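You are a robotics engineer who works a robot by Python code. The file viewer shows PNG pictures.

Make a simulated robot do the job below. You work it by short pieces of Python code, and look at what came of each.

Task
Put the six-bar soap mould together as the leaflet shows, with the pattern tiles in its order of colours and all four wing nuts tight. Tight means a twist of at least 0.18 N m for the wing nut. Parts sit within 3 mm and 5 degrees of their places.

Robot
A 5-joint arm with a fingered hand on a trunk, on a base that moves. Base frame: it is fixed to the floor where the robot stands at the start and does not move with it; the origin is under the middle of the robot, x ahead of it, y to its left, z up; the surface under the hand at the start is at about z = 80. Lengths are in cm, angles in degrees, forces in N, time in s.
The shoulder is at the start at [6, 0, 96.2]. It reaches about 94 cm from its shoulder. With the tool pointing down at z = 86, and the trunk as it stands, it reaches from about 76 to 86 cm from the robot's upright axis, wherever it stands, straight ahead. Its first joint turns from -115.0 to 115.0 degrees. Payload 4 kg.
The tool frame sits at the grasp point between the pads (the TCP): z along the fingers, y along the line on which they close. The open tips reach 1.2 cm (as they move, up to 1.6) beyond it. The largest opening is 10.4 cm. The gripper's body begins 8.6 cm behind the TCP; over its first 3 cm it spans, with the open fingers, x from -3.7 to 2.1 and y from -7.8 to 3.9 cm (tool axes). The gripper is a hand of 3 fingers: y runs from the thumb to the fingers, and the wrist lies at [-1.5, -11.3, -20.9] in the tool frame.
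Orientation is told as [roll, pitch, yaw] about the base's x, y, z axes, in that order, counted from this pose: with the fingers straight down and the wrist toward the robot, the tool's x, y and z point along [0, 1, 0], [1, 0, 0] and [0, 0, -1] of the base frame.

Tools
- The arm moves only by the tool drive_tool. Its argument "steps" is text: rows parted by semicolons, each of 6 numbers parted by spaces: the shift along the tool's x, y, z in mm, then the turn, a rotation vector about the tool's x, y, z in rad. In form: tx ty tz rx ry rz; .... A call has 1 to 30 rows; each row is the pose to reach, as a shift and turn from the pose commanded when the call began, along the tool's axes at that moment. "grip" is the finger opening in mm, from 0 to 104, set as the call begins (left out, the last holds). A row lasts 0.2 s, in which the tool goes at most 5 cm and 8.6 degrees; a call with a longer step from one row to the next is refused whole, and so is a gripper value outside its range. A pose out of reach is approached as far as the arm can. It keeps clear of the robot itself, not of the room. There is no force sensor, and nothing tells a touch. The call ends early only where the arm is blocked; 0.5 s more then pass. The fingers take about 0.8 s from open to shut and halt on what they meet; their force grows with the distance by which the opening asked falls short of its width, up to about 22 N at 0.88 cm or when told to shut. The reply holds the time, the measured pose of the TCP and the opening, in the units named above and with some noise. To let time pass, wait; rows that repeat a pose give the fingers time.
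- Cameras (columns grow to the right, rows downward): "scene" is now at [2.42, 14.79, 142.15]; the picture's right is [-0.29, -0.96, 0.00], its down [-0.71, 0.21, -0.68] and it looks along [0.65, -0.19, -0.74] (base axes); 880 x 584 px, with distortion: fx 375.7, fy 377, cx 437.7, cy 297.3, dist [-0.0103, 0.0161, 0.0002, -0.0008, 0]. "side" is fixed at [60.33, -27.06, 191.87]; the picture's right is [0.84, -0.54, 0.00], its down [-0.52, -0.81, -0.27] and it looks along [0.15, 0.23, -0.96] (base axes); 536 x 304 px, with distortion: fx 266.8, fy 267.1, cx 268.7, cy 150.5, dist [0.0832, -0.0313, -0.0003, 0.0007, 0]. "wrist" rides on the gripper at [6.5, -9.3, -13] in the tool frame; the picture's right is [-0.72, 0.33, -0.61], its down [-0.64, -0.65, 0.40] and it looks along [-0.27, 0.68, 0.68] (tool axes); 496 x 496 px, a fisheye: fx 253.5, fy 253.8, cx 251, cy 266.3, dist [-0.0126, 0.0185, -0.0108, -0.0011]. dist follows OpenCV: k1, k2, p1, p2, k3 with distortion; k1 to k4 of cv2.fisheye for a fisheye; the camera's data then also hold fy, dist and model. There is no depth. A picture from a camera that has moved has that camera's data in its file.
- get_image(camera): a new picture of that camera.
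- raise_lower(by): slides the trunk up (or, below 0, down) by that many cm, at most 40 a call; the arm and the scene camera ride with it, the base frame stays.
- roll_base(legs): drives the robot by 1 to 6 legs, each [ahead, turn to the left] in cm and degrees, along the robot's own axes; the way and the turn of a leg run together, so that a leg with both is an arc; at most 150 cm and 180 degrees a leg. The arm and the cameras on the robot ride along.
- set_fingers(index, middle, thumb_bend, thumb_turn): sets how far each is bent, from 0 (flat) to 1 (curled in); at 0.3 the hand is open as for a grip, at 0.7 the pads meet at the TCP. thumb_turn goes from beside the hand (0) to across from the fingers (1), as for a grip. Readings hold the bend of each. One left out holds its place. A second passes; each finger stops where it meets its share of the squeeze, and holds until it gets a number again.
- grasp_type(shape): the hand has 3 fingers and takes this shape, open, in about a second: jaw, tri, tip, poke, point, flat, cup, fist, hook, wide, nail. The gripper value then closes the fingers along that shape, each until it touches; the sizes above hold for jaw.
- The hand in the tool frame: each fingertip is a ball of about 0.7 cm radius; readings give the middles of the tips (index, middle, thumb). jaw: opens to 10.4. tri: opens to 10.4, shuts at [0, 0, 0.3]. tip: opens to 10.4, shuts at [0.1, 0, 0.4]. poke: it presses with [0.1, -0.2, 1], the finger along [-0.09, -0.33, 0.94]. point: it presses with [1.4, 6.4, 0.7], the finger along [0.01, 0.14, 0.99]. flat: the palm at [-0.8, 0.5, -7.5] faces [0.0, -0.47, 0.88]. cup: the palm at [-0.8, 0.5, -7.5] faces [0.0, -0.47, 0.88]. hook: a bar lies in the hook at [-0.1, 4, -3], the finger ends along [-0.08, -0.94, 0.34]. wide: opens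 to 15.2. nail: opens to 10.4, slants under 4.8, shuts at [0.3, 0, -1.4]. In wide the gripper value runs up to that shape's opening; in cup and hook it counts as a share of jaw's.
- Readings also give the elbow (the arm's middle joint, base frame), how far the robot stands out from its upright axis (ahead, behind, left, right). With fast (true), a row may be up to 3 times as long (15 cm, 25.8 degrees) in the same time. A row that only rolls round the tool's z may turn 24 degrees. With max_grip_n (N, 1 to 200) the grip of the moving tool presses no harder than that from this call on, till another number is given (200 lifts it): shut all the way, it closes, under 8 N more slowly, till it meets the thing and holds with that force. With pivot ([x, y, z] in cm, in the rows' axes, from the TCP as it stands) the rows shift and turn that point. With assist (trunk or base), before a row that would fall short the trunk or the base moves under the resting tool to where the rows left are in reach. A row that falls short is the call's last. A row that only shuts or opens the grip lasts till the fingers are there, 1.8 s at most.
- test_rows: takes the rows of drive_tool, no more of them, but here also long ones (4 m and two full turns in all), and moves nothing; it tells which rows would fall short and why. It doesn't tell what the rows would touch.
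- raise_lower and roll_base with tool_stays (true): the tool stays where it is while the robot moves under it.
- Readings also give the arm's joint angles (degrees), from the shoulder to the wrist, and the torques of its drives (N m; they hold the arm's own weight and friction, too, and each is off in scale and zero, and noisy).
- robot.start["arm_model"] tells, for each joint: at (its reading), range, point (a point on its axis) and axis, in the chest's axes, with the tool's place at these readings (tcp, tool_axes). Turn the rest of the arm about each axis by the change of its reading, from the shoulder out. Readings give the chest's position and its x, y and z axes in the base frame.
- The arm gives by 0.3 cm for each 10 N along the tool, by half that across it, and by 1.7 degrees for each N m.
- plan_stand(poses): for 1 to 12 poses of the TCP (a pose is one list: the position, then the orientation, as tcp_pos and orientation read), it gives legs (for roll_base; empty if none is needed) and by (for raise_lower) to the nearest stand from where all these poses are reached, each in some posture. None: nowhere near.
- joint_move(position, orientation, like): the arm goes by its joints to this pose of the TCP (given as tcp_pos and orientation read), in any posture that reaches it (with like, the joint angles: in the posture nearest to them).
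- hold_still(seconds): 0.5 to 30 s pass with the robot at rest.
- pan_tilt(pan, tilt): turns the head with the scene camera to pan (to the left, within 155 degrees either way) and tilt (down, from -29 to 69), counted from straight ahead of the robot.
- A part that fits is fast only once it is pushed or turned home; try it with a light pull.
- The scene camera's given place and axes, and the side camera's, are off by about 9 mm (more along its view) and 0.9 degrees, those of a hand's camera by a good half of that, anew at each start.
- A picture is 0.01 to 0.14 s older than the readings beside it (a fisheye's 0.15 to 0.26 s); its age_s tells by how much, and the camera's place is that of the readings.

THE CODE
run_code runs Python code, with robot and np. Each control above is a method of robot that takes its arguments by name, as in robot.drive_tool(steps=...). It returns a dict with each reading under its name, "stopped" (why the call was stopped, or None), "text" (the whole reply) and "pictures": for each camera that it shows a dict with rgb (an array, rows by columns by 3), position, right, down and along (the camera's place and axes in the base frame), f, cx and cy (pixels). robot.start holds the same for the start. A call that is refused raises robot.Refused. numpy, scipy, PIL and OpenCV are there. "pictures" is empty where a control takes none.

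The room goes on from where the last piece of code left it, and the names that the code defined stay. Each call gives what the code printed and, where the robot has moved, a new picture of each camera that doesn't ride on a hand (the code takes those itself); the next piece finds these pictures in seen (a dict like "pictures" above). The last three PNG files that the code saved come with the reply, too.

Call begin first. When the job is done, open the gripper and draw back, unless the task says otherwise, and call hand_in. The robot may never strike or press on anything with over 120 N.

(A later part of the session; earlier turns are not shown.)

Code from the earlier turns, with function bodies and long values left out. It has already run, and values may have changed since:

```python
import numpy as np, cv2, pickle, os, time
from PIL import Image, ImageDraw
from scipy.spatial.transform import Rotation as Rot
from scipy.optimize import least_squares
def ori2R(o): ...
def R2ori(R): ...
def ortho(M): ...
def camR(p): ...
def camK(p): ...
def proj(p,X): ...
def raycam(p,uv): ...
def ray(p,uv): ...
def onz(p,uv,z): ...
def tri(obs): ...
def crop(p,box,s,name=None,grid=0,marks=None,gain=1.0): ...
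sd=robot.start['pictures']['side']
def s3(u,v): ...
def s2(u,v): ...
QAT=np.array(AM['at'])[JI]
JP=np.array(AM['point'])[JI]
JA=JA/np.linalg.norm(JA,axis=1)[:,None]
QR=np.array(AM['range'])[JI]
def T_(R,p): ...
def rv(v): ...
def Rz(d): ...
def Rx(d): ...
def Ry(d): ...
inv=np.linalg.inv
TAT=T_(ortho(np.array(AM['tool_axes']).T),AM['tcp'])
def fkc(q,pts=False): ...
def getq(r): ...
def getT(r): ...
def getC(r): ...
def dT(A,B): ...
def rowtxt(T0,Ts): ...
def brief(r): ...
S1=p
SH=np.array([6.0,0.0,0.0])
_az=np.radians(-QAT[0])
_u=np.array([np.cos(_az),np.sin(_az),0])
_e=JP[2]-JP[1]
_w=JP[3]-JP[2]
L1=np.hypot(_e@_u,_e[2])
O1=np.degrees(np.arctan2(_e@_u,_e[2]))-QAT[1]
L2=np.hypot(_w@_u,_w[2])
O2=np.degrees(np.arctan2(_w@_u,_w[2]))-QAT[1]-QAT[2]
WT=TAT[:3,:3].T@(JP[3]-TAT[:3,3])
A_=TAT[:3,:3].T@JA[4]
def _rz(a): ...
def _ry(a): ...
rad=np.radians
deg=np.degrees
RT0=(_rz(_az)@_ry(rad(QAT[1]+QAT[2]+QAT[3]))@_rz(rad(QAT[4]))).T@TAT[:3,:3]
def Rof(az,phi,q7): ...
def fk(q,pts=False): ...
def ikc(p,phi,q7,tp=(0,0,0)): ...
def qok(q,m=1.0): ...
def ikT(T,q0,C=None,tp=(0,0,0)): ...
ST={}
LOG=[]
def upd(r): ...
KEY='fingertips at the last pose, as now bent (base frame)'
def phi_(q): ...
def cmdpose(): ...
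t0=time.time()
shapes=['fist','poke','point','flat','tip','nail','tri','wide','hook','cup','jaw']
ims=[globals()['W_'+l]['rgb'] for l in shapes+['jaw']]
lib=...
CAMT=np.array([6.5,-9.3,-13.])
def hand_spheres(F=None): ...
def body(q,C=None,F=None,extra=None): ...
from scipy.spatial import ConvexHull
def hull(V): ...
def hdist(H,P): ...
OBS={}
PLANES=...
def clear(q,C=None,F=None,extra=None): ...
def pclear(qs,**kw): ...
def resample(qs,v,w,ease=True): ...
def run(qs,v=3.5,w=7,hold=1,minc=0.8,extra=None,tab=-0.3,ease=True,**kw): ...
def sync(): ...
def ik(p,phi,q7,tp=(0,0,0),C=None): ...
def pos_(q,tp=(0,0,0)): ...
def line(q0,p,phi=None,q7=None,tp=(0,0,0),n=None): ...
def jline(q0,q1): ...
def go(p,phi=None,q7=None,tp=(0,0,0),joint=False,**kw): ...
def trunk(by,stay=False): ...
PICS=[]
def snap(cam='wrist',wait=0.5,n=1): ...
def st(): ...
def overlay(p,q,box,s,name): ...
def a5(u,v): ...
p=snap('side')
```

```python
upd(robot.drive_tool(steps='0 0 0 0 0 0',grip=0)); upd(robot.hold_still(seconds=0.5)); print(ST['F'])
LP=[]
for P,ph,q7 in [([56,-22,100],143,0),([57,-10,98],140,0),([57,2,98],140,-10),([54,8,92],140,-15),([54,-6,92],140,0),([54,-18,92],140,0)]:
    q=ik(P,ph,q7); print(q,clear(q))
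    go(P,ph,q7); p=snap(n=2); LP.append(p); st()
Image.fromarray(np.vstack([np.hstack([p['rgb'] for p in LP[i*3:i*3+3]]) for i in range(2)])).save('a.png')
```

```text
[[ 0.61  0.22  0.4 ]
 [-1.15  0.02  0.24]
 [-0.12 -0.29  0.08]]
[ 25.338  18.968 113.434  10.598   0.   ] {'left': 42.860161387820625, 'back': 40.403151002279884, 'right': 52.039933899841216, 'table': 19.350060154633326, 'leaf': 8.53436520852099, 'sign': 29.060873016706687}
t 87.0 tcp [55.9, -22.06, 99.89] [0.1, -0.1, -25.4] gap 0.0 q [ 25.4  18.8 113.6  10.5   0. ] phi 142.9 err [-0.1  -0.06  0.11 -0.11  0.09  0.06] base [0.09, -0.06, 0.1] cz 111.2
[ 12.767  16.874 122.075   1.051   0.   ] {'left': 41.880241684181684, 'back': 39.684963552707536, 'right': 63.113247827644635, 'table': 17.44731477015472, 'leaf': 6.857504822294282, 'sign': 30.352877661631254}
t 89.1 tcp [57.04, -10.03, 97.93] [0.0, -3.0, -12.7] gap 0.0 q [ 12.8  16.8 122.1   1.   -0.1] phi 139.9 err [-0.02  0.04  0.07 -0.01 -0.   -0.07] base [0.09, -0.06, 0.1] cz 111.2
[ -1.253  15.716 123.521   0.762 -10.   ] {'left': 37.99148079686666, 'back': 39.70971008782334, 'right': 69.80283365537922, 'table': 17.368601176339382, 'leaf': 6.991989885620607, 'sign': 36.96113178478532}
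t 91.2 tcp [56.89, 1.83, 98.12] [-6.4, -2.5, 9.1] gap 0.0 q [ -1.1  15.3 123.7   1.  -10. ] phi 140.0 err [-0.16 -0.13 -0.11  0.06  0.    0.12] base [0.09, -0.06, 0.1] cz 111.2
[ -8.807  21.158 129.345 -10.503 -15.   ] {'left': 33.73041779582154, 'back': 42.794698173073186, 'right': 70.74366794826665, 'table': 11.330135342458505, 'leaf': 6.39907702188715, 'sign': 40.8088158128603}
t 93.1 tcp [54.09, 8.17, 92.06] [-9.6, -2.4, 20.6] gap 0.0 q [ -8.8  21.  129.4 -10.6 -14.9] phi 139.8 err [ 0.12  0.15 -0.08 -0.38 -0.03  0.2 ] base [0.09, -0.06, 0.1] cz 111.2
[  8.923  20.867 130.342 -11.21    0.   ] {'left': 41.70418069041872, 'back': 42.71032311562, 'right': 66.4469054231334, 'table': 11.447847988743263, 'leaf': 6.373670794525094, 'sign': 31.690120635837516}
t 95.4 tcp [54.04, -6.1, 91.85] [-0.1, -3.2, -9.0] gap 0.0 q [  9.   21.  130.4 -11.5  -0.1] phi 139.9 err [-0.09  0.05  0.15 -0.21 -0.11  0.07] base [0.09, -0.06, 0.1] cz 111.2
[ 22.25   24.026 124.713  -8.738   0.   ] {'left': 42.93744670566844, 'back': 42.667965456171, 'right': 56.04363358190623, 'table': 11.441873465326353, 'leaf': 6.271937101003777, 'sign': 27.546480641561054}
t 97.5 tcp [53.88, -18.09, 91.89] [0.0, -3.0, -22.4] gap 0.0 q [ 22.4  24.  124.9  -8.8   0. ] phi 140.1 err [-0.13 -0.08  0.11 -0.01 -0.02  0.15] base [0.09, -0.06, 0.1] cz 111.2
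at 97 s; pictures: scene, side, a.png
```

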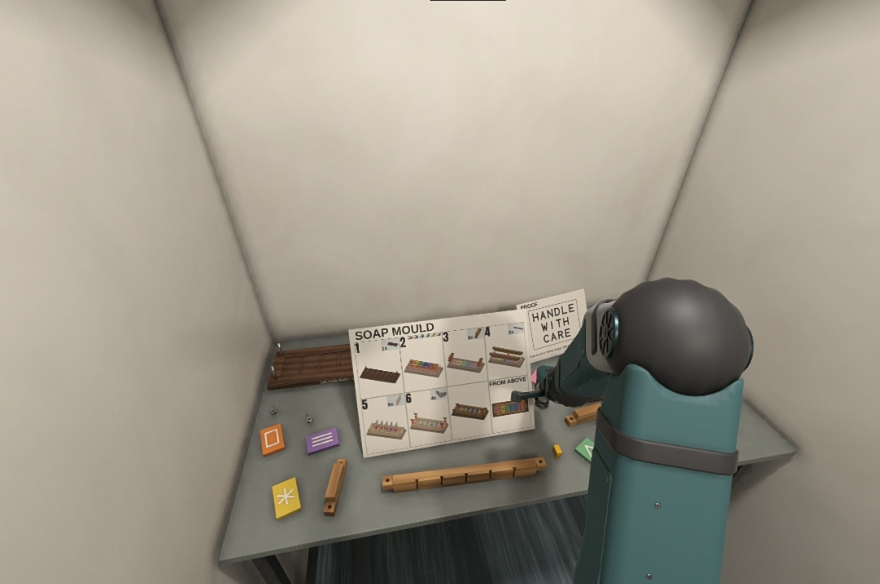

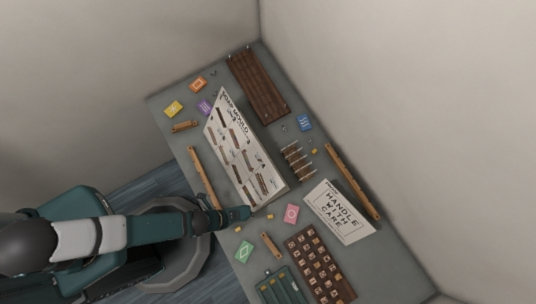

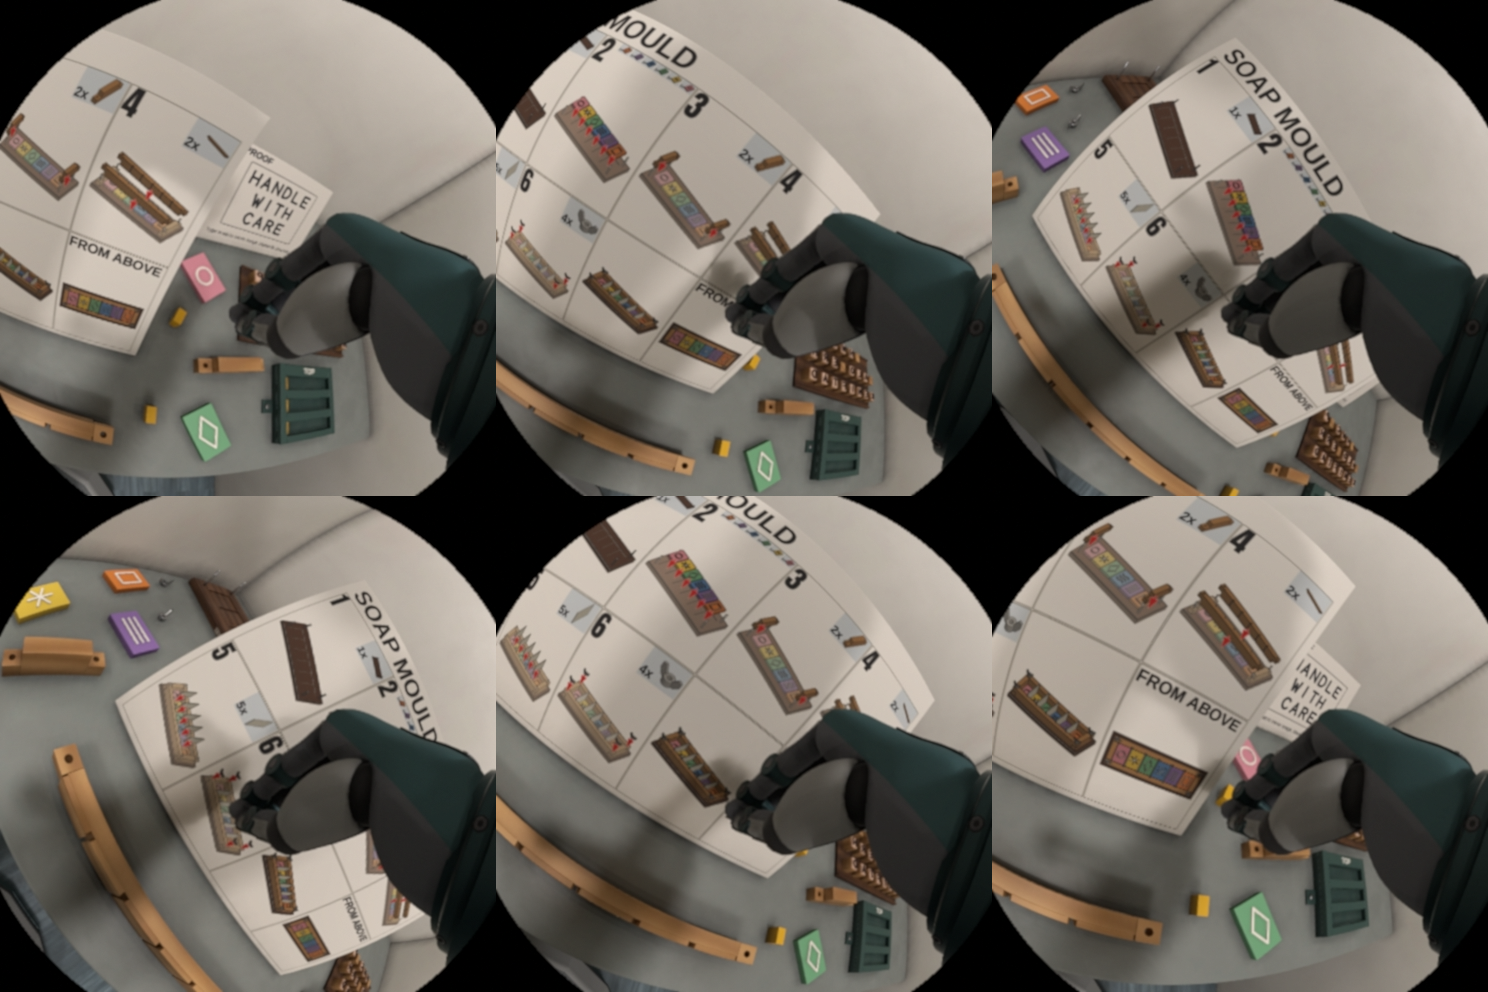

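```python
lib = r'''
def rect(p,O,U,V,w,h,s,gain=1.0):
    """plane view: origin O (top-left), unit axes U (right), V (down), size w x h cm, s px/cm"""
    u,v=np.meshgrid((np.arange(int(w*s))+.5)/s,(np.arange(int(h*s))+.5)/s)
    X=np.array(O,float)+u.reshape(-1,1)*np.array(U,float)+v.reshape(-1,1)*np.array(V,float)
    uv=proj(p,X).astype(np.float32).reshape(u.shape+(2,))
    im=cv2.remap(p['rgb'],uv[...,0],uv[...,1],cv2.INTER_CUBIC)
    return np.clip(im*gain,0,255).astype(np.uint8)
def top(p,x0,x1,y0,y1,z,s,name=None,gain=1.0,grid=1,marks=None,lines=None):
    """top view: up = +x, left = +y"""
    im=Image.fromarray(rect(p,[x1,y1,z],[0,-1,0],[-1,0,0],y1-y0,x1-x0,s,gain)); d=ImageDraw.Draw(im)
    if grid:
        for x in np.arange(np.ceil(x0/grid)*grid,x1,grid):
            Y=(x1-x)*s; d.line([0,Y,6,Y],fill=(255,255,0)); d.text((8,Y-5),'%g'%x,fill=(255,255,0))
            for y in np.arange(np.ceil(y0/grid)*grid,y1,grid): d.point([(y1-y)*s,Y],fill=(255,255,0))
        for y in np.arange(np.ceil(y0/grid)*grid,y1,grid):
            X=(y1-y)*s; d.line([X,0,X,6],fill=(255,255,0)); d.text((X-6,8),'%g'%y,fill=(255,255,0))
    for m in (marks if marks is not None else []):
        X=(y1-m[1])*s;Y=(x1-m[0])*s; d.line([X-4,Y,X+4,Y],fill=(255,0,0)); d.line([X,Y-4,X,Y+4],fill=(255,0,0))
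    for L in (lines if lines is not None else []):
        d.line([((y1-m[1])*s,(x1-m[0])*s) for m in L],fill=(0,255,255))
    if name: im.save(name)
    return im
def tile_(ims,cols,name):
    ims=[Image.fromarray(i) if isinstance(i,np.ndarray) else i for i in ims]
    w=max(i.width for i in ims);h=max(i.height for i in ims); rows=(len(ims)+cols-1)//cols
    o=Image.new('RGB',(w*cols,h*rows))
    for k,i in enumerate(ims): o.paste(i,((k%cols)*w,(k//cols)*h))
    o.save(name)
'''
open('lib5.py','w').write(lib); exec(lib)
V=np.array([56.5-72,0,80-105.5]); V/=np.linalg.norm(V); U=np.array([0,-1,0]); O=np.array([72,22,105.5])
def pan(p,i,j): return rect(p,O+U*(0.5+i*10.3)+V*(2+j*13.3),U,V,12,14,38,1.3)
tile_([pan(LP[3],0,0),pan(LP[2],1,0),pan(LP[4],2,0),pan(LP[5],3,0),pan(LP[3],0,1),pan(LP[4],1,1),pan(LP[4],2,1),pan(LP[5],3,1)],4,'a.png')
```

```text
at 97 s; pictures: a.png
```

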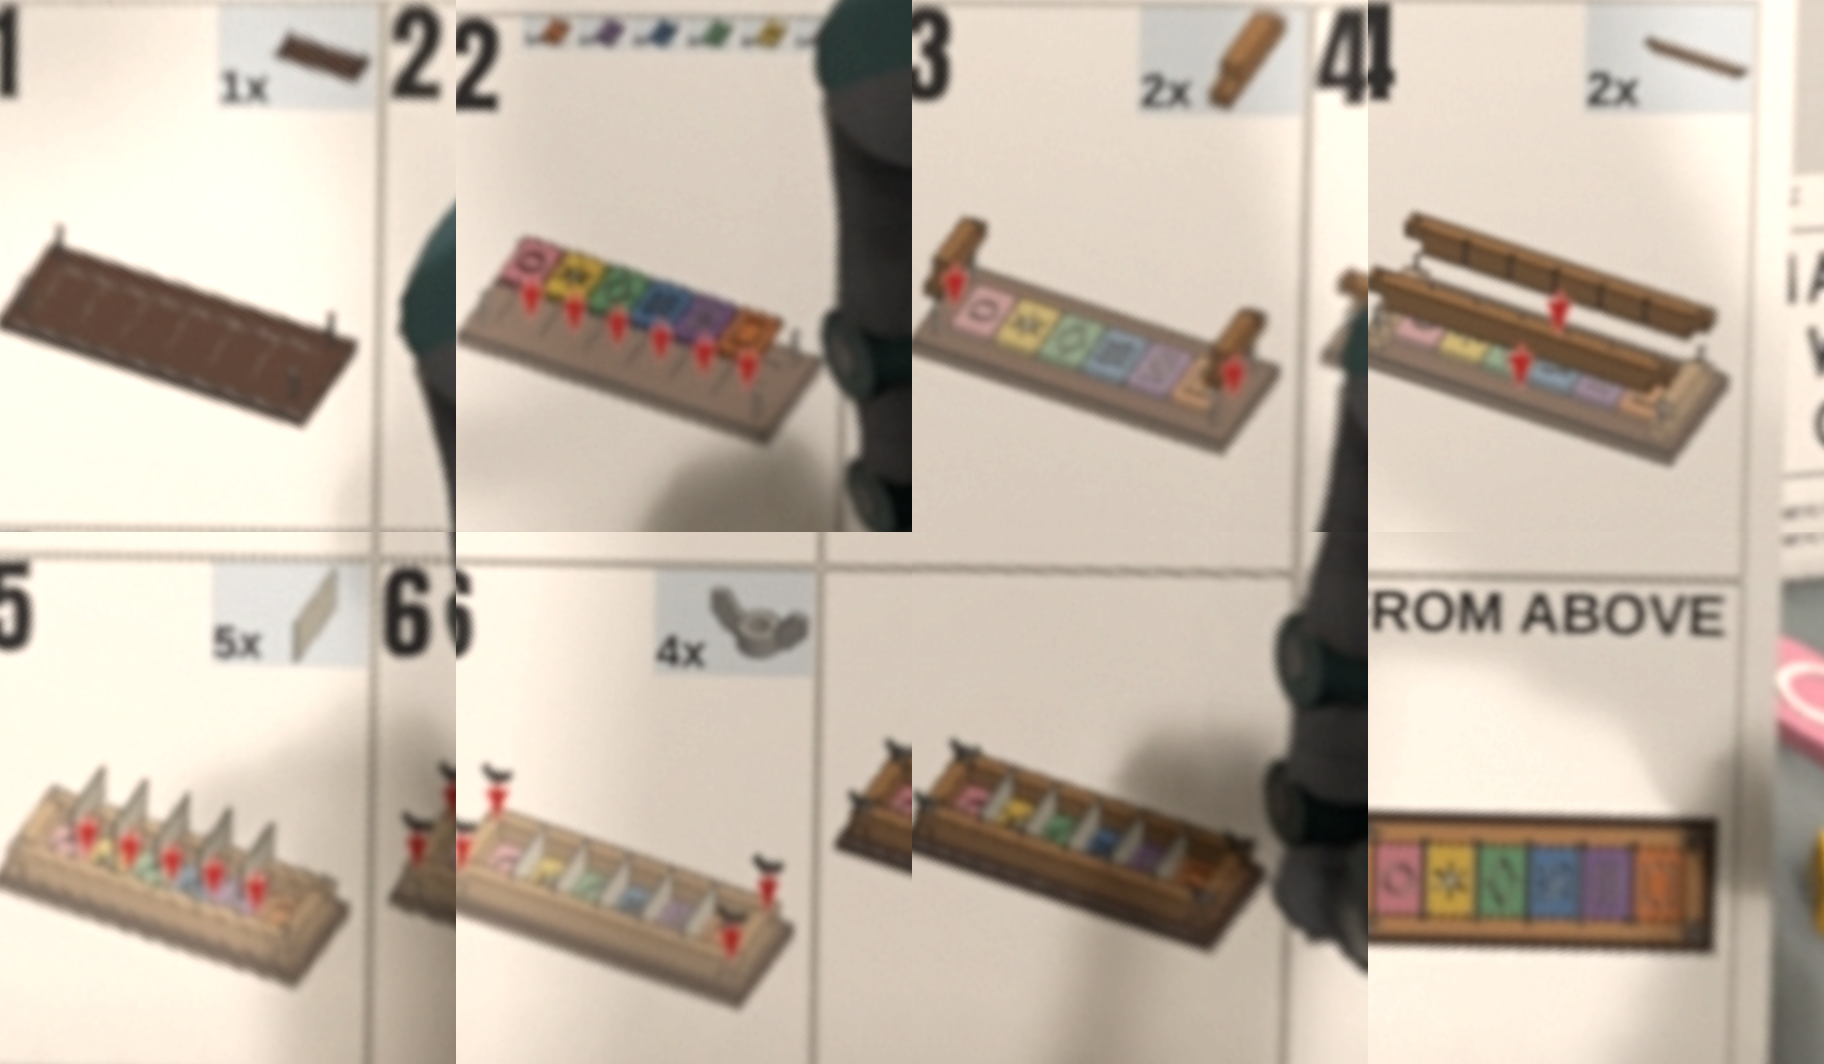

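```python
go([50,-25,115],143,0); go([35,-45,118],143,0,joint=True)
upd(robot.pan_tilt(pan=0,tilt=69)); p=snap('scene'); crop(p,(0,0,880,584),2,'a.png',gain=1.5); Sdown=p
p=snap('side'); crop(p,(0,100,300,304),5,'b.png',gain=1.5,grid=20)
st(); print(ST['r']['stands out'])
for z in (10,20,30): print(z,onz(sd,[s3(632,720),s3(500,592),s3(480,880)],z))
for z in (80,85,90): print(z,onz(sd,[s3(335,572),s3(440,745),s3(385,605)],z))
```

```text
t 104.6 tcp [35.02, -45.03, 118.03] [-0.1, 0.1, -58.9] gap 0.0 q [58.8  5.7 99.4 38.1 -0.1] phi 143.2 err [ 0.    0.04 -0.03  0.09 -0.11  0.08] base [0.09, -0.06, 0.1] cz 111.2
[39.0, 28.6, 32.6, 49.8]
10 [[ 24.436 -13.78   10.   ]
 [ 12.973  25.665  10.   ]
 [-15.181 -23.558  10.   ]]
20 [[ 26.409 -14.511  20.   ]
 [ 15.577  22.766  20.   ]
 [-11.029 -23.751  20.   ]]
30 [[ 28.383 -15.241  30.   ]
 [ 18.181  19.867  30.   ]
 [ -6.877 -23.943  30.   ]]
80 [[13.977 19.815 80.   ]
 [16.267 -8.056 80.   ]
 [17.68  12.123 80.   ]]
85 [[16.049 17.72  85.   ]
 [18.236 -8.905 85.   ]
 [19.587 10.372 85.   ]]
90 [[18.121 15.625 90.   ]
 [20.205 -9.755 90.   ]
 [21.493  8.621 90.   ]]
at 105 s; pictures: scene, side, a.png, b.png
```

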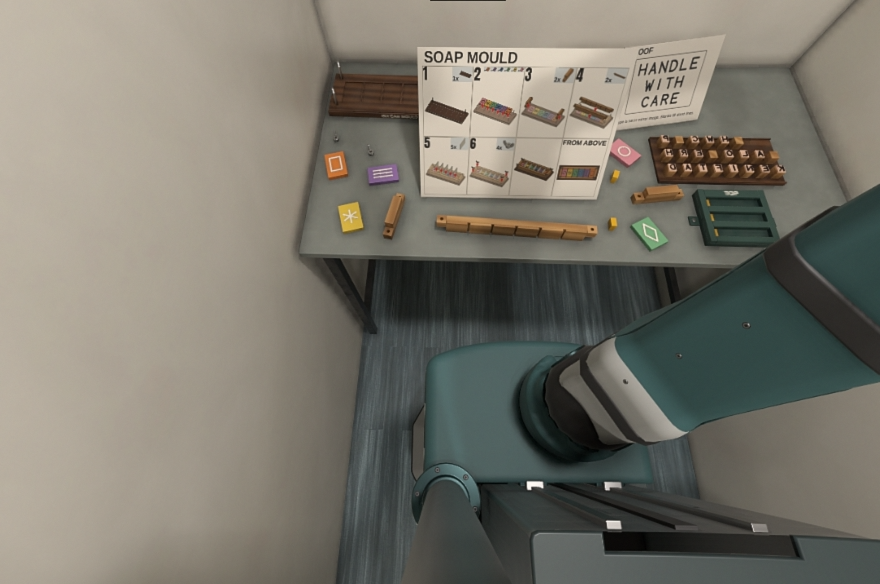

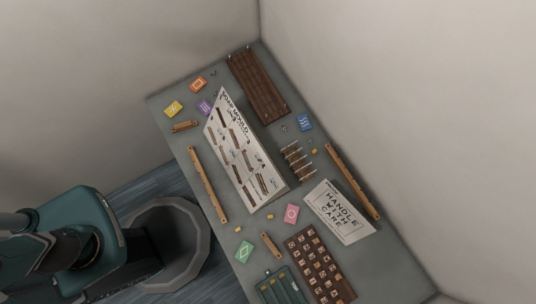

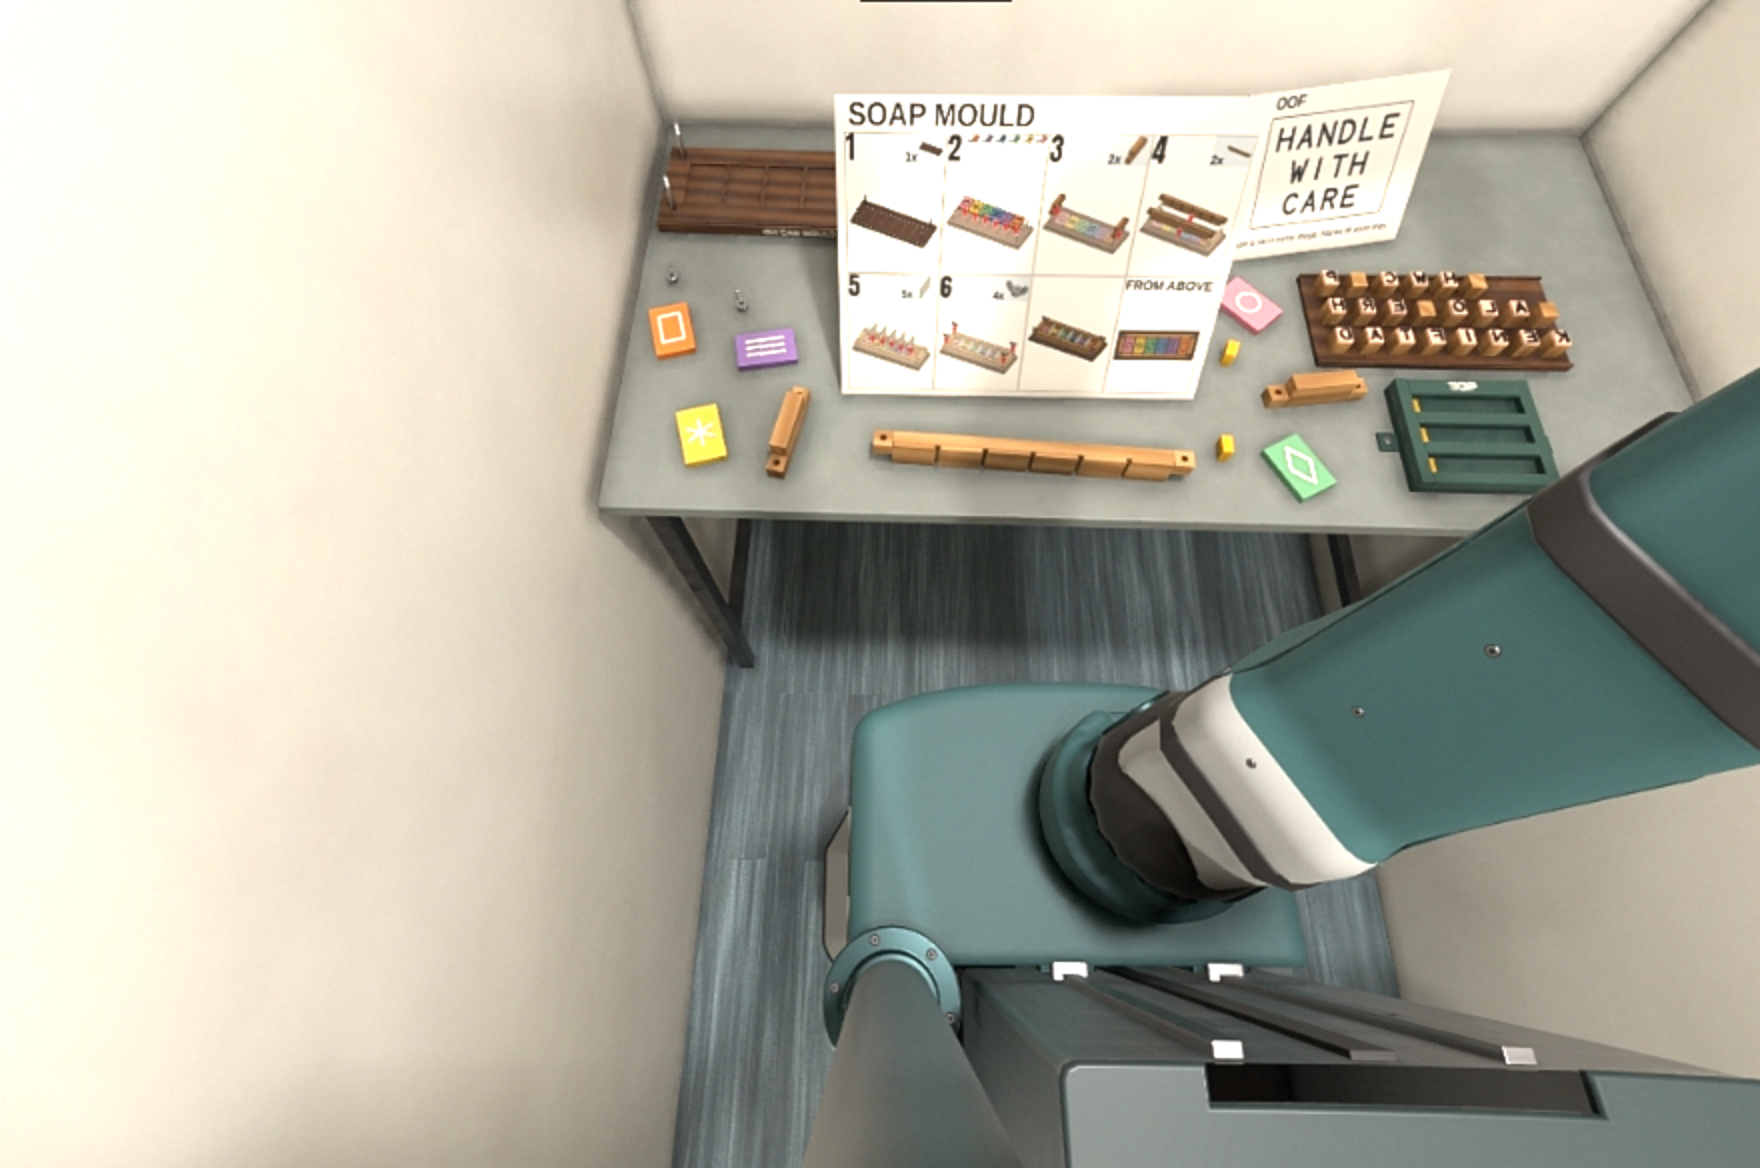

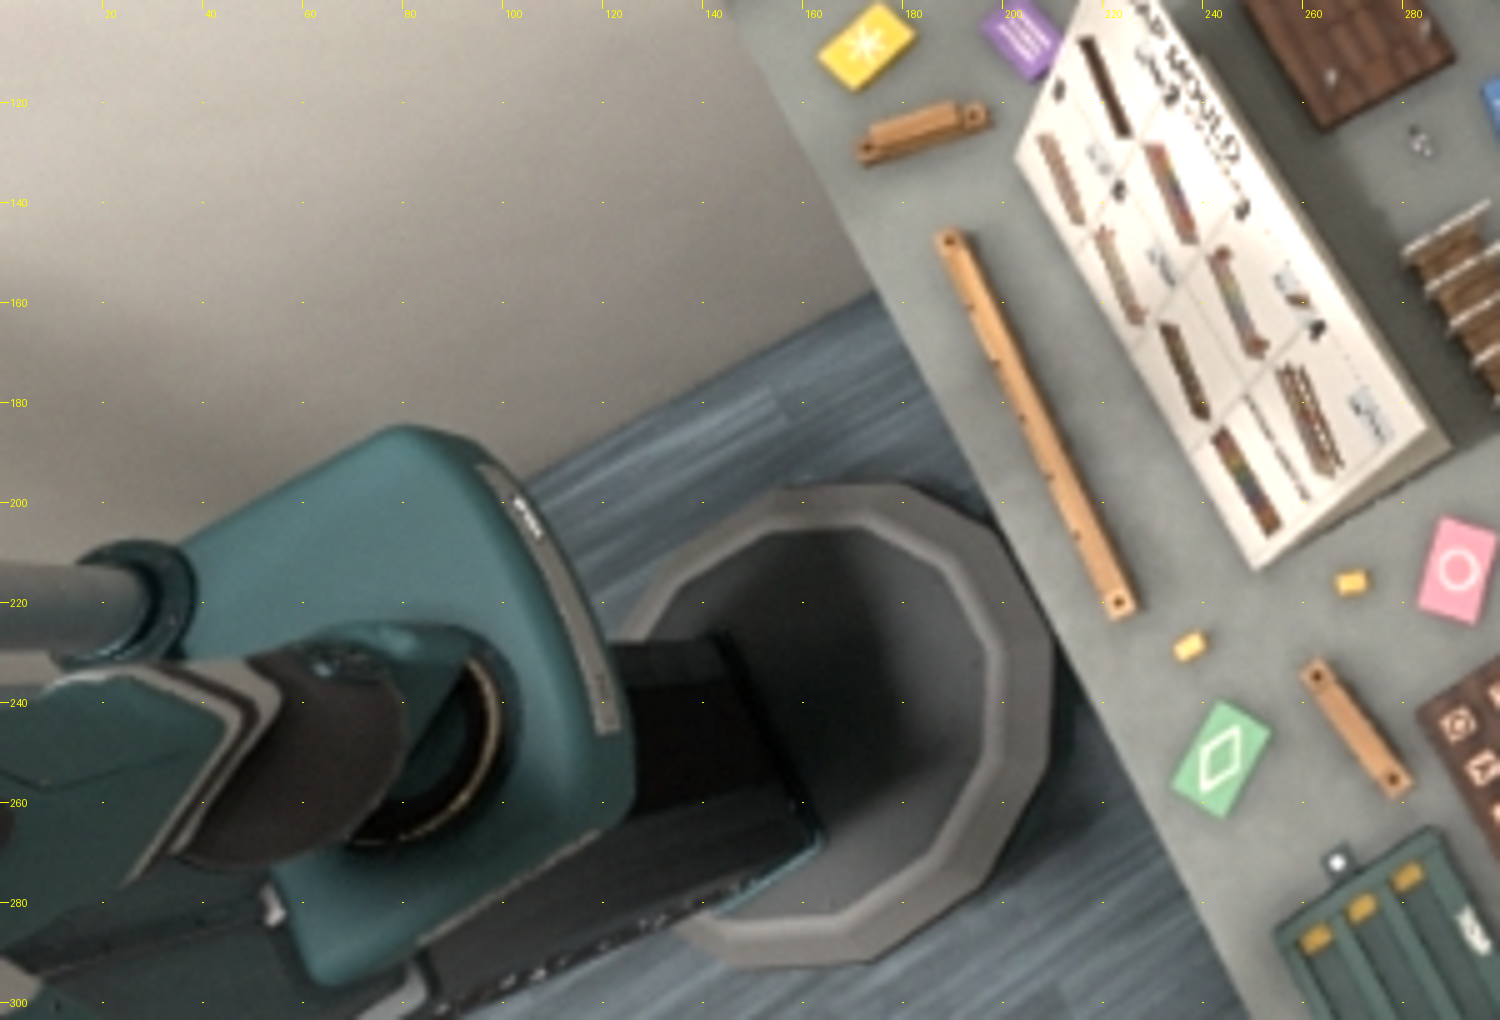

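```python
print('leg',onz(Sdown,[s2(753,667),s2(735,620),s2(722,670),s2(675,1160),s2(1395,1000)],0))
print('carriage',onz(Sdown,[s2(1040,683),s2(855,730),s2(850,920)],100))
trunk(12)
r=upd(robot.roll_base(legs=[[18,0]])); sync(); st(); print(r['stands out'])
upd(robot.pan_tilt(pan=0,tilt=55))
SV=[]
go([62,-35,125],160,0,joint=True)
for P,ph,q7 in [([80,-40,115],170,0),([86,-20,115],172,0),([86,-5,115],172,0),([86,12,115],172,0),([86,28,112],172,0)]:
    q=ik(P,ph,q7); print(q,pclear([q]))
    go(P,ph,q7); p=snap(n=2); SV.append(p); st()
tile_([p['rgb'] for p in SV],3,'a.png')
```

```text
leg [[ 43.959  43.47    0.   ]
 [ 54.505  48.03    0.   ]
 [ 43.292  50.009   0.   ]
 [-42.714  51.412   0.   ]
 [-18.406 -77.371   0.   ]]
carriage [[ 14.308   5.12  100.   ]
 [ 10.805  18.819 100.   ]
 [ -1.831  19.001 100.   ]]
t 109.0 tcp [53.39, -45.08, 129.99] [-0.2, 0.2, -58.9] gap 0.0 q [58.8  5.6 99.5 38.   0. ] phi 143.1 err [ 0.02  0.03 -0.08  0.06 -0.17  0.11] base [17.94, -0.18, 0.1] cz 123.18
[39.1, 28.6, 32.6, 49.8]
[36.957 66.43  20.677 82.893  0.   ] {'left': 46.8, 'back': 14.8, 'right': 31.3, 'table': 34.4, 'leaf': 20.7, 'sign': 19.9}
t 115.4 tcp [79.94, -39.8, 115.15] [0.0, 26.8, -36.7] gap 0.0 q [36.8 66.1 21.3 82.5 -0.1] phi 169.9 err [ 0.12 -0.22 -0.06 -0.24 -0.11 -0.26] base [17.93, -0.18, 0.1] cz 123.15
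[19.275 52.92  45.995 73.085  0.   ] {'left': 43.9, 'back': 8.0, 'right': 50.6, 'table': 34.4, 'leaf': 15.4, 'sign': 18.6}
t 118.0 tcp [86.01, -19.92, 115.05] [0.0, 28.8, -19.5] gap 0.0 q [19.2 53.1 45.7 73.1  0.3] phi 171.9 err [ 0.08 -0.04 -0.04 -0.25  0.1   0.17] base [17.93, -0.18, 0.1] cz 123.15
[ 5.986 45.322 59.613 67.065  0.   ] {'left': 41.8, 'back': 7.6, 'right': 65.6, 'table': 34.4, 'leaf': 15.7, 'sign': 25.5}
t 120.5 tcp [86.18, -5.08, 115.04] [0.0, 29.0, -6.1] gap 0.0 q [ 6.1 46.  58.5 67.5  0. ] phi 172.0 err [-0.06  0.14 -0.13 -0.05  0.04  0.08] base [17.93, -0.18, 0.1] cz 123.15
[-9.702 47.582 55.613 68.805  0.   ] {'left': 28.0, 'back': 7.5, 'right': 71.4, 'table': 34.4, 'leaf': 15.7, 'sign': 39.0}
t 122.8 tcp [85.77, 12.04, 115.38] [0.0, 29.1, 9.7] gap 0.0 q [-9.8 47.4 55.6 69.1  0.1] phi 172.1 err [ 0.08 -0.38 -0.23  0.05 -0.02 -0.01] base [17.93, -0.18, 0.1] cz 123.15
[-23.219  64.524  29.155  78.321   0.   ] {'left': 12.9, 'back': 7.7, 'right': 73.9, 'table': 31.4, 'leaf': 15.5, 'sign': 52.7}
t 125.2 tcp [85.94, 28.04, 111.97] [0.0, 29.1, 23.2] gap 0.0 q [-23.1  64.9  28.7  78.5   0.1] phi 172.1 err [ 0.06 -0.02  0.05  0.06 -0.02  0.01] base [17.93, -0.18, 0.1] cz 123.15
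at 125 s; pictures: scene, side, a.png
```

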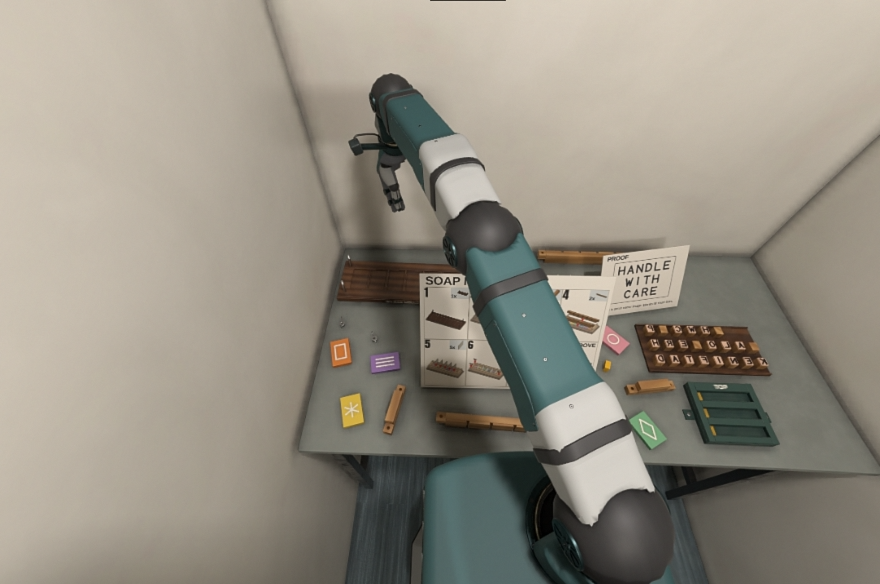

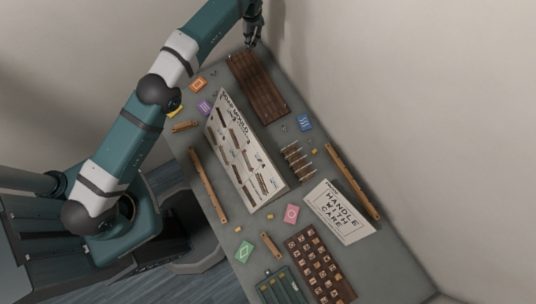

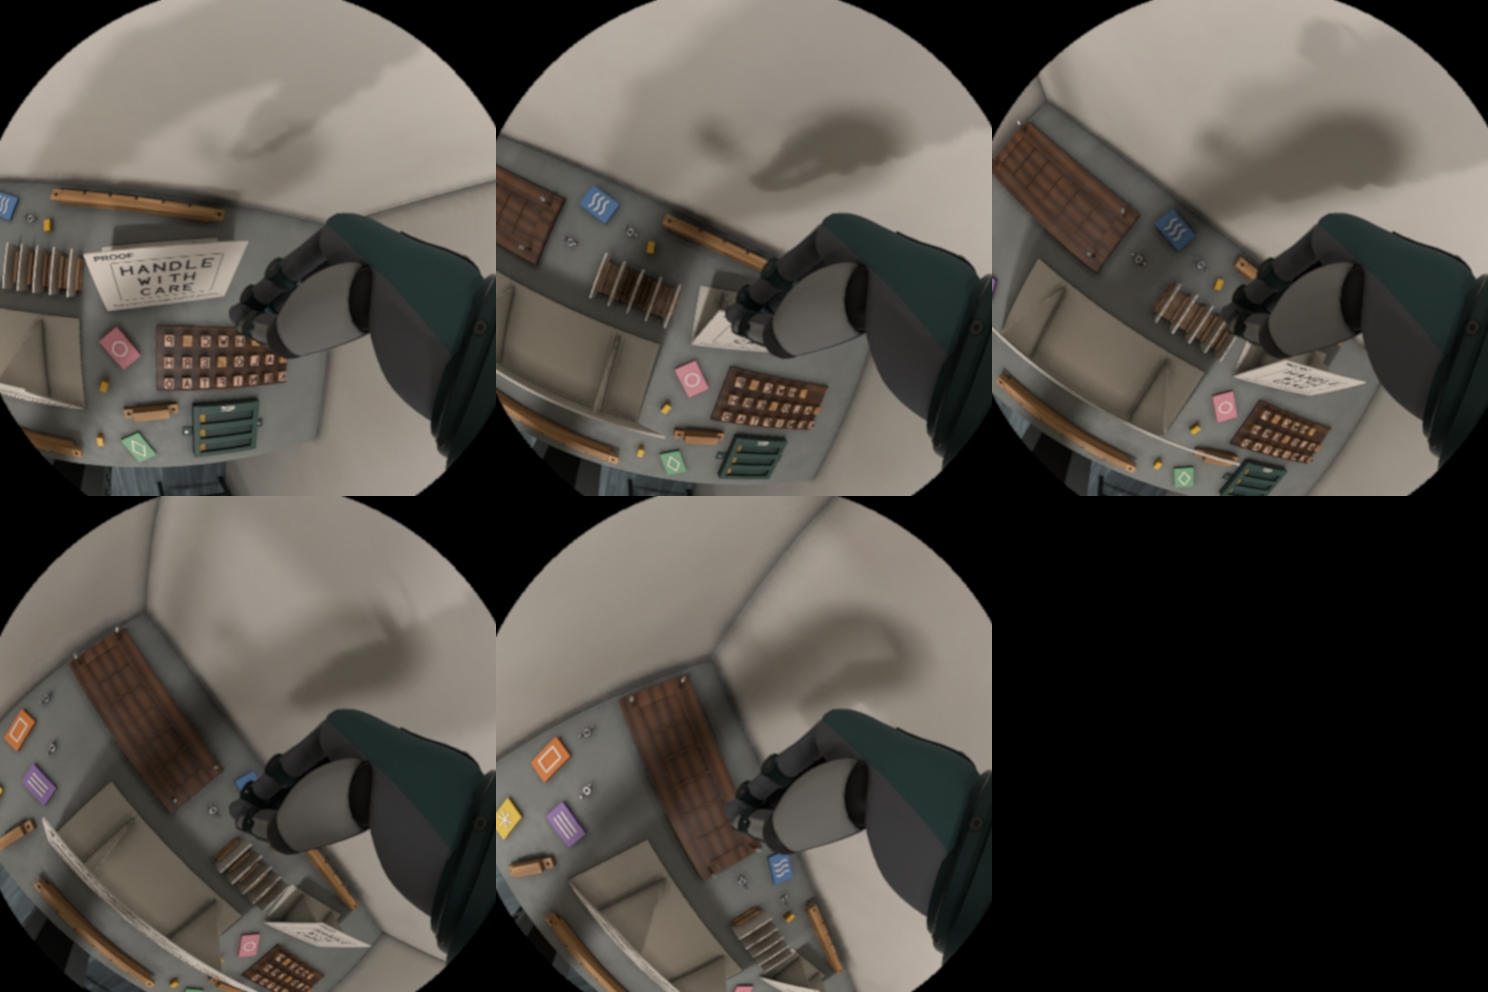

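```python
print(ST['r']['chest position'],ST['r']['robot x, y, heading'])
def visit(L,n=2):
    out=[]
    for P,ph,q7 in L:
        q=ik(P,ph,q7); print(np.round(q,1),pclear([q]))
        go(P,ph,q7); p=snap(n=n); out.append(p)
    return out
trunk(-6)
CV=visit([([87,30,95],165,0),([88,18,94],175,0),([88,4,94],175,0),([88,-6,94],175,0),([88,-16,102],175,0),([87,-6,100],180,-50)])
tile_([p['rgb'] for p in CV],3,'a.png')
print([p['id'] for p in CV])
```

```text
[18.29, 0.07, 123.15] [17.93, -0.18, 0.1]
[-24.5  65.6  45.6  53.8   0. ] {'left': 12.0, 'back': 7.3, 'right': 73.9, 'table': 14.4, 'leaf': 9.7, 'sign': 49.3}
[-14.6  68.9  40.7  65.4   0. ] {'left': 22.2, 'back': 5.1, 'right': 72.4, 'table': 13.4, 'leaf': 9.5, 'sign': 38.0}
[-2.4 62.2 53.8 59.   0. ] {'left': 35.8, 'back': 5.1, 'right': 70.3, 'table': 13.4, 'leaf': 10.7, 'sign': 24.1}
[ 6.6 62.5 53.2 59.3  0. ] {'left': 42.2, 'back': 5.2, 'right': 64.3, 'table': 13.4, 'leaf': 10.6, 'sign': 14.8}
[15.3 61.9 41.1 72.   0. ] {'left': 43.7, 'back': 5.4, 'right': 54.1, 'table': 21.4, 'leaf': 14.4, 'sign': 8.3}
[  3.7  60.8  46.8  72.4 -50. ] {'left': 41.8, 'back': 4.5, 'right': 67.3, 'table': 19.4, 'leaf': 12.3, 'sign': 16.8}
[15, 16, 17, 18, 19, 20]
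at 141 s; pictures: scene, side, a.png
```

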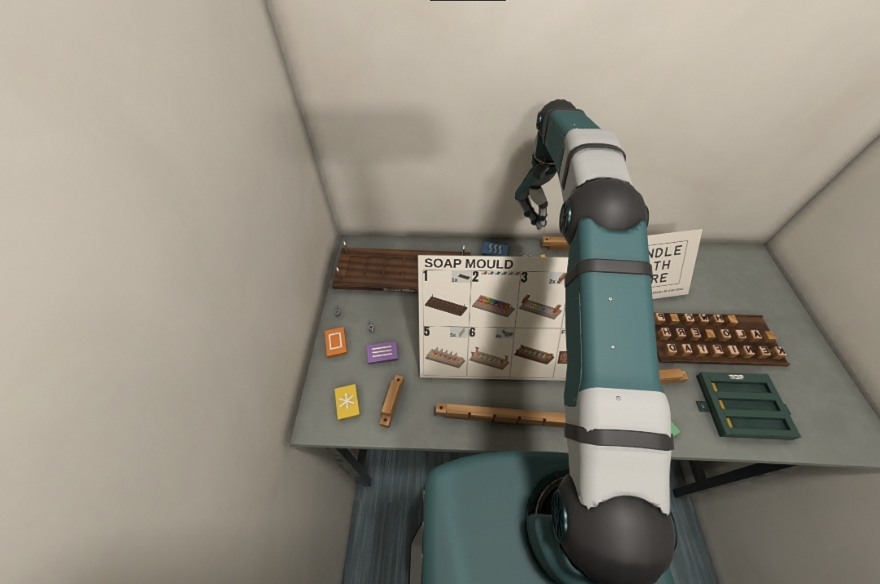

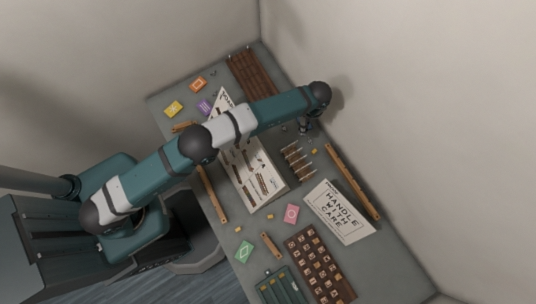

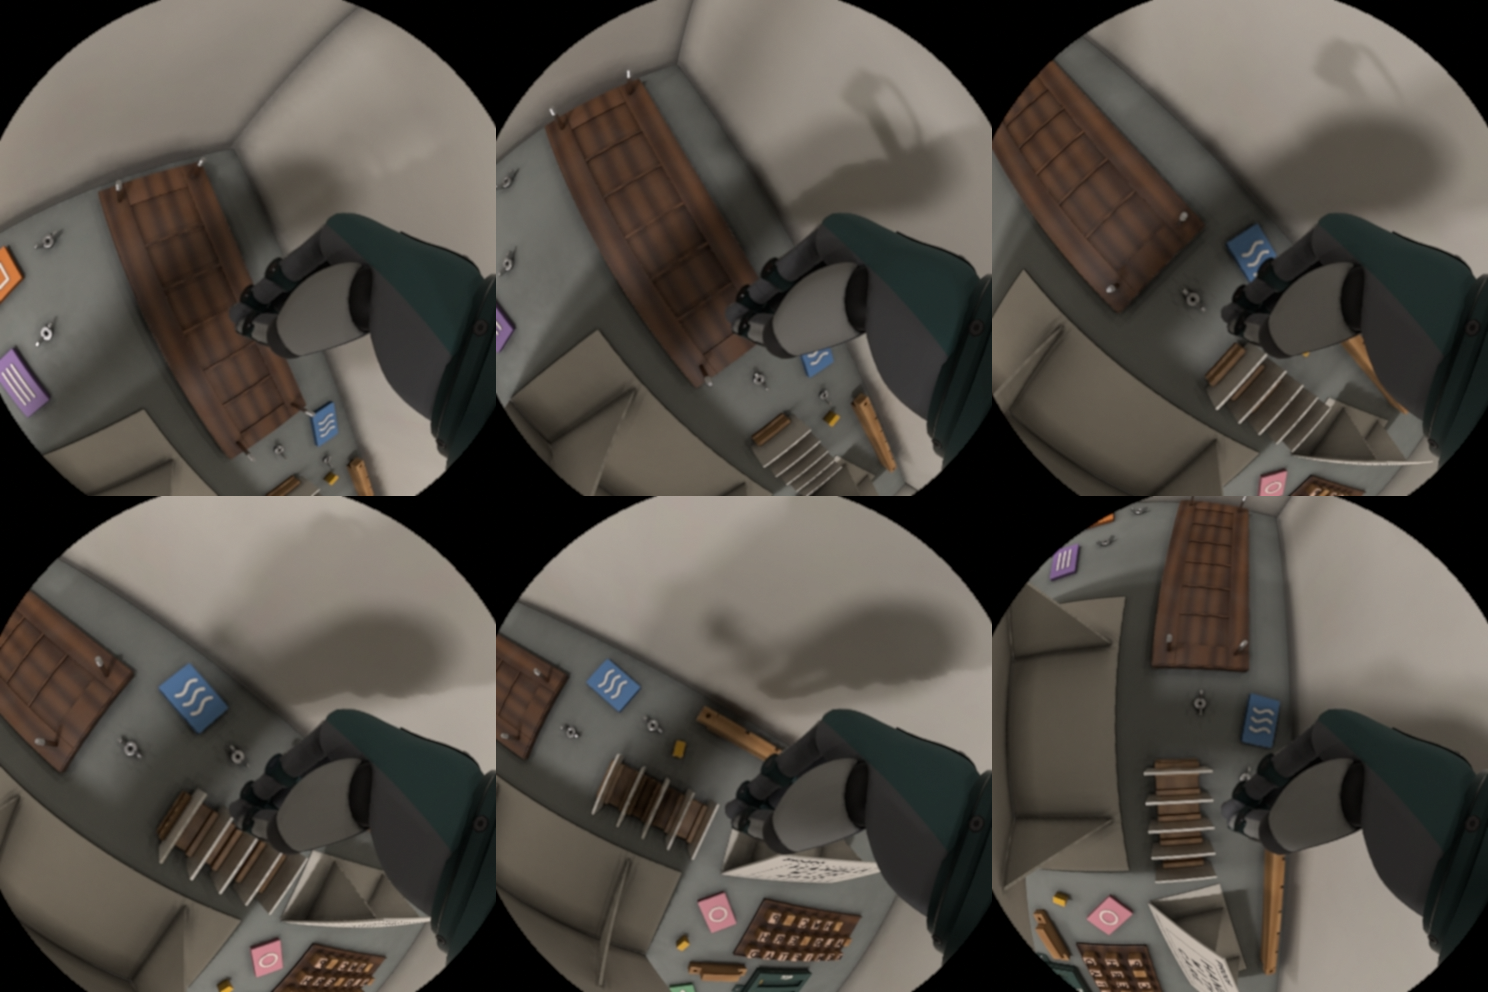

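```python
go([86,-10,116],172,0); go([70,-42,112],175,0)
KV=visit([([64,-52,100],175,0),([60,-48,98],145,0),([64,-50,100],180,-45),([68,-48,99],180,-95),([68,-42,100],180,-140),([66,-44,102],195,-100),([64,-50,104],160,-60),([62,-46,99],180,45),([58,-42,99],180,95),([60,-38,100],180,140),([60,-42,104],200,100),([60,-46,104],160,50),([62,-54,93],150,0)],n=1)
tile_([p['rgb'] for p in KV[:12]],4,'a.png')
print([p['id'] for p in KV])
```

```text
[53.9 61.8 44.5 68.7  0. ] {'left': 48.8, 'back': 29.7, 'right': 17.9, 'table': 19.4, 'leaf': 25.1, 'sign': 21.1}
[ 54.7  34.9 102.9   7.2   0. ] {'left': 46.7, 'back': 36.9, 'right': 25.1, 'table': 17.4, 'leaf': 17.0, 'sign': 24.5}
[ 50.2  63.6  41.4  75.  -45. ] {'left': 48.6, 'back': 27.6, 'right': 20.2, 'table': 19.4, 'leaf': 22.4, 'sign': 18.4}
[ 44.4  60.1  49.8  70.1 -95. ] {'left': 47.7, 'back': 23.6, 'right': 25.7, 'table': 18.4, 'leaf': 19.7, 'sign': 15.5}
[  40.5   44.6   76.9   58.5 -140. ] {'left': 46.3, 'back': 26.1, 'right': 32.6, 'table': 19.4, 'leaf': 12.4, 'sign': 18.3}
[  42.9   63.3   40.4   91.3 -100. ] {'left': 47.7, 'back': 21.4, 'right': 26.0, 'table': 21.2, 'leaf': 16.2, 'sign': 18.6}
[ 49.4  41.7  75.9  42.5 -60. ] {'left': 46.9, 'back': 30.0, 'right': 25.9, 'table': 23.2, 'leaf': 21.6, 'sign': 21.6}
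[54.  48.9 70.8 60.3 45. ] {'left': 48.0, 'back': 29.8, 'right': 22.7, 'table': 18.4, 'leaf': 24.3, 'sign': 23.3}
[54.8 35.2 95.8 49.  95. ] {'left': 46.7, 'back': 37.3, 'right': 27.4, 'table': 18.4, 'leaf': 20.7, 'sign': 27.0}
[ 47.9  29.5 103.7  46.8 140. ] {'left': 45.6, 'back': 38.3, 'right': 30.8, 'table': 19.4, 'leaf': 16.2, 'sign': 25.9}
[ 52.9  46.4  68.   85.6 100. ] {'left': 47.7, 'back': 32.4, 'right': 23.0, 'table': 23.2, 'leaf': 20.9, 'sign': 27.8}
[55.7 30.4 96.5 33.1 50. ] {'left': 46.2, 'back': 35.4, 'right': 25.5, 'table': 23.2, 'leaf': 25.1, 'sign': 27.6}
[56.3 49.9 82.7 17.4  0. ] {'left': 48.2, 'back': 34.7, 'right': 18.7, 'table': 12.4, 'leaf': 20.9, 'sign': 20.6}
[21, 22, 23, 24, 25, 26, 27, 28, 29, 30, 31, 32, 33]
at 185 s; pictures: scene, side, a.png
```

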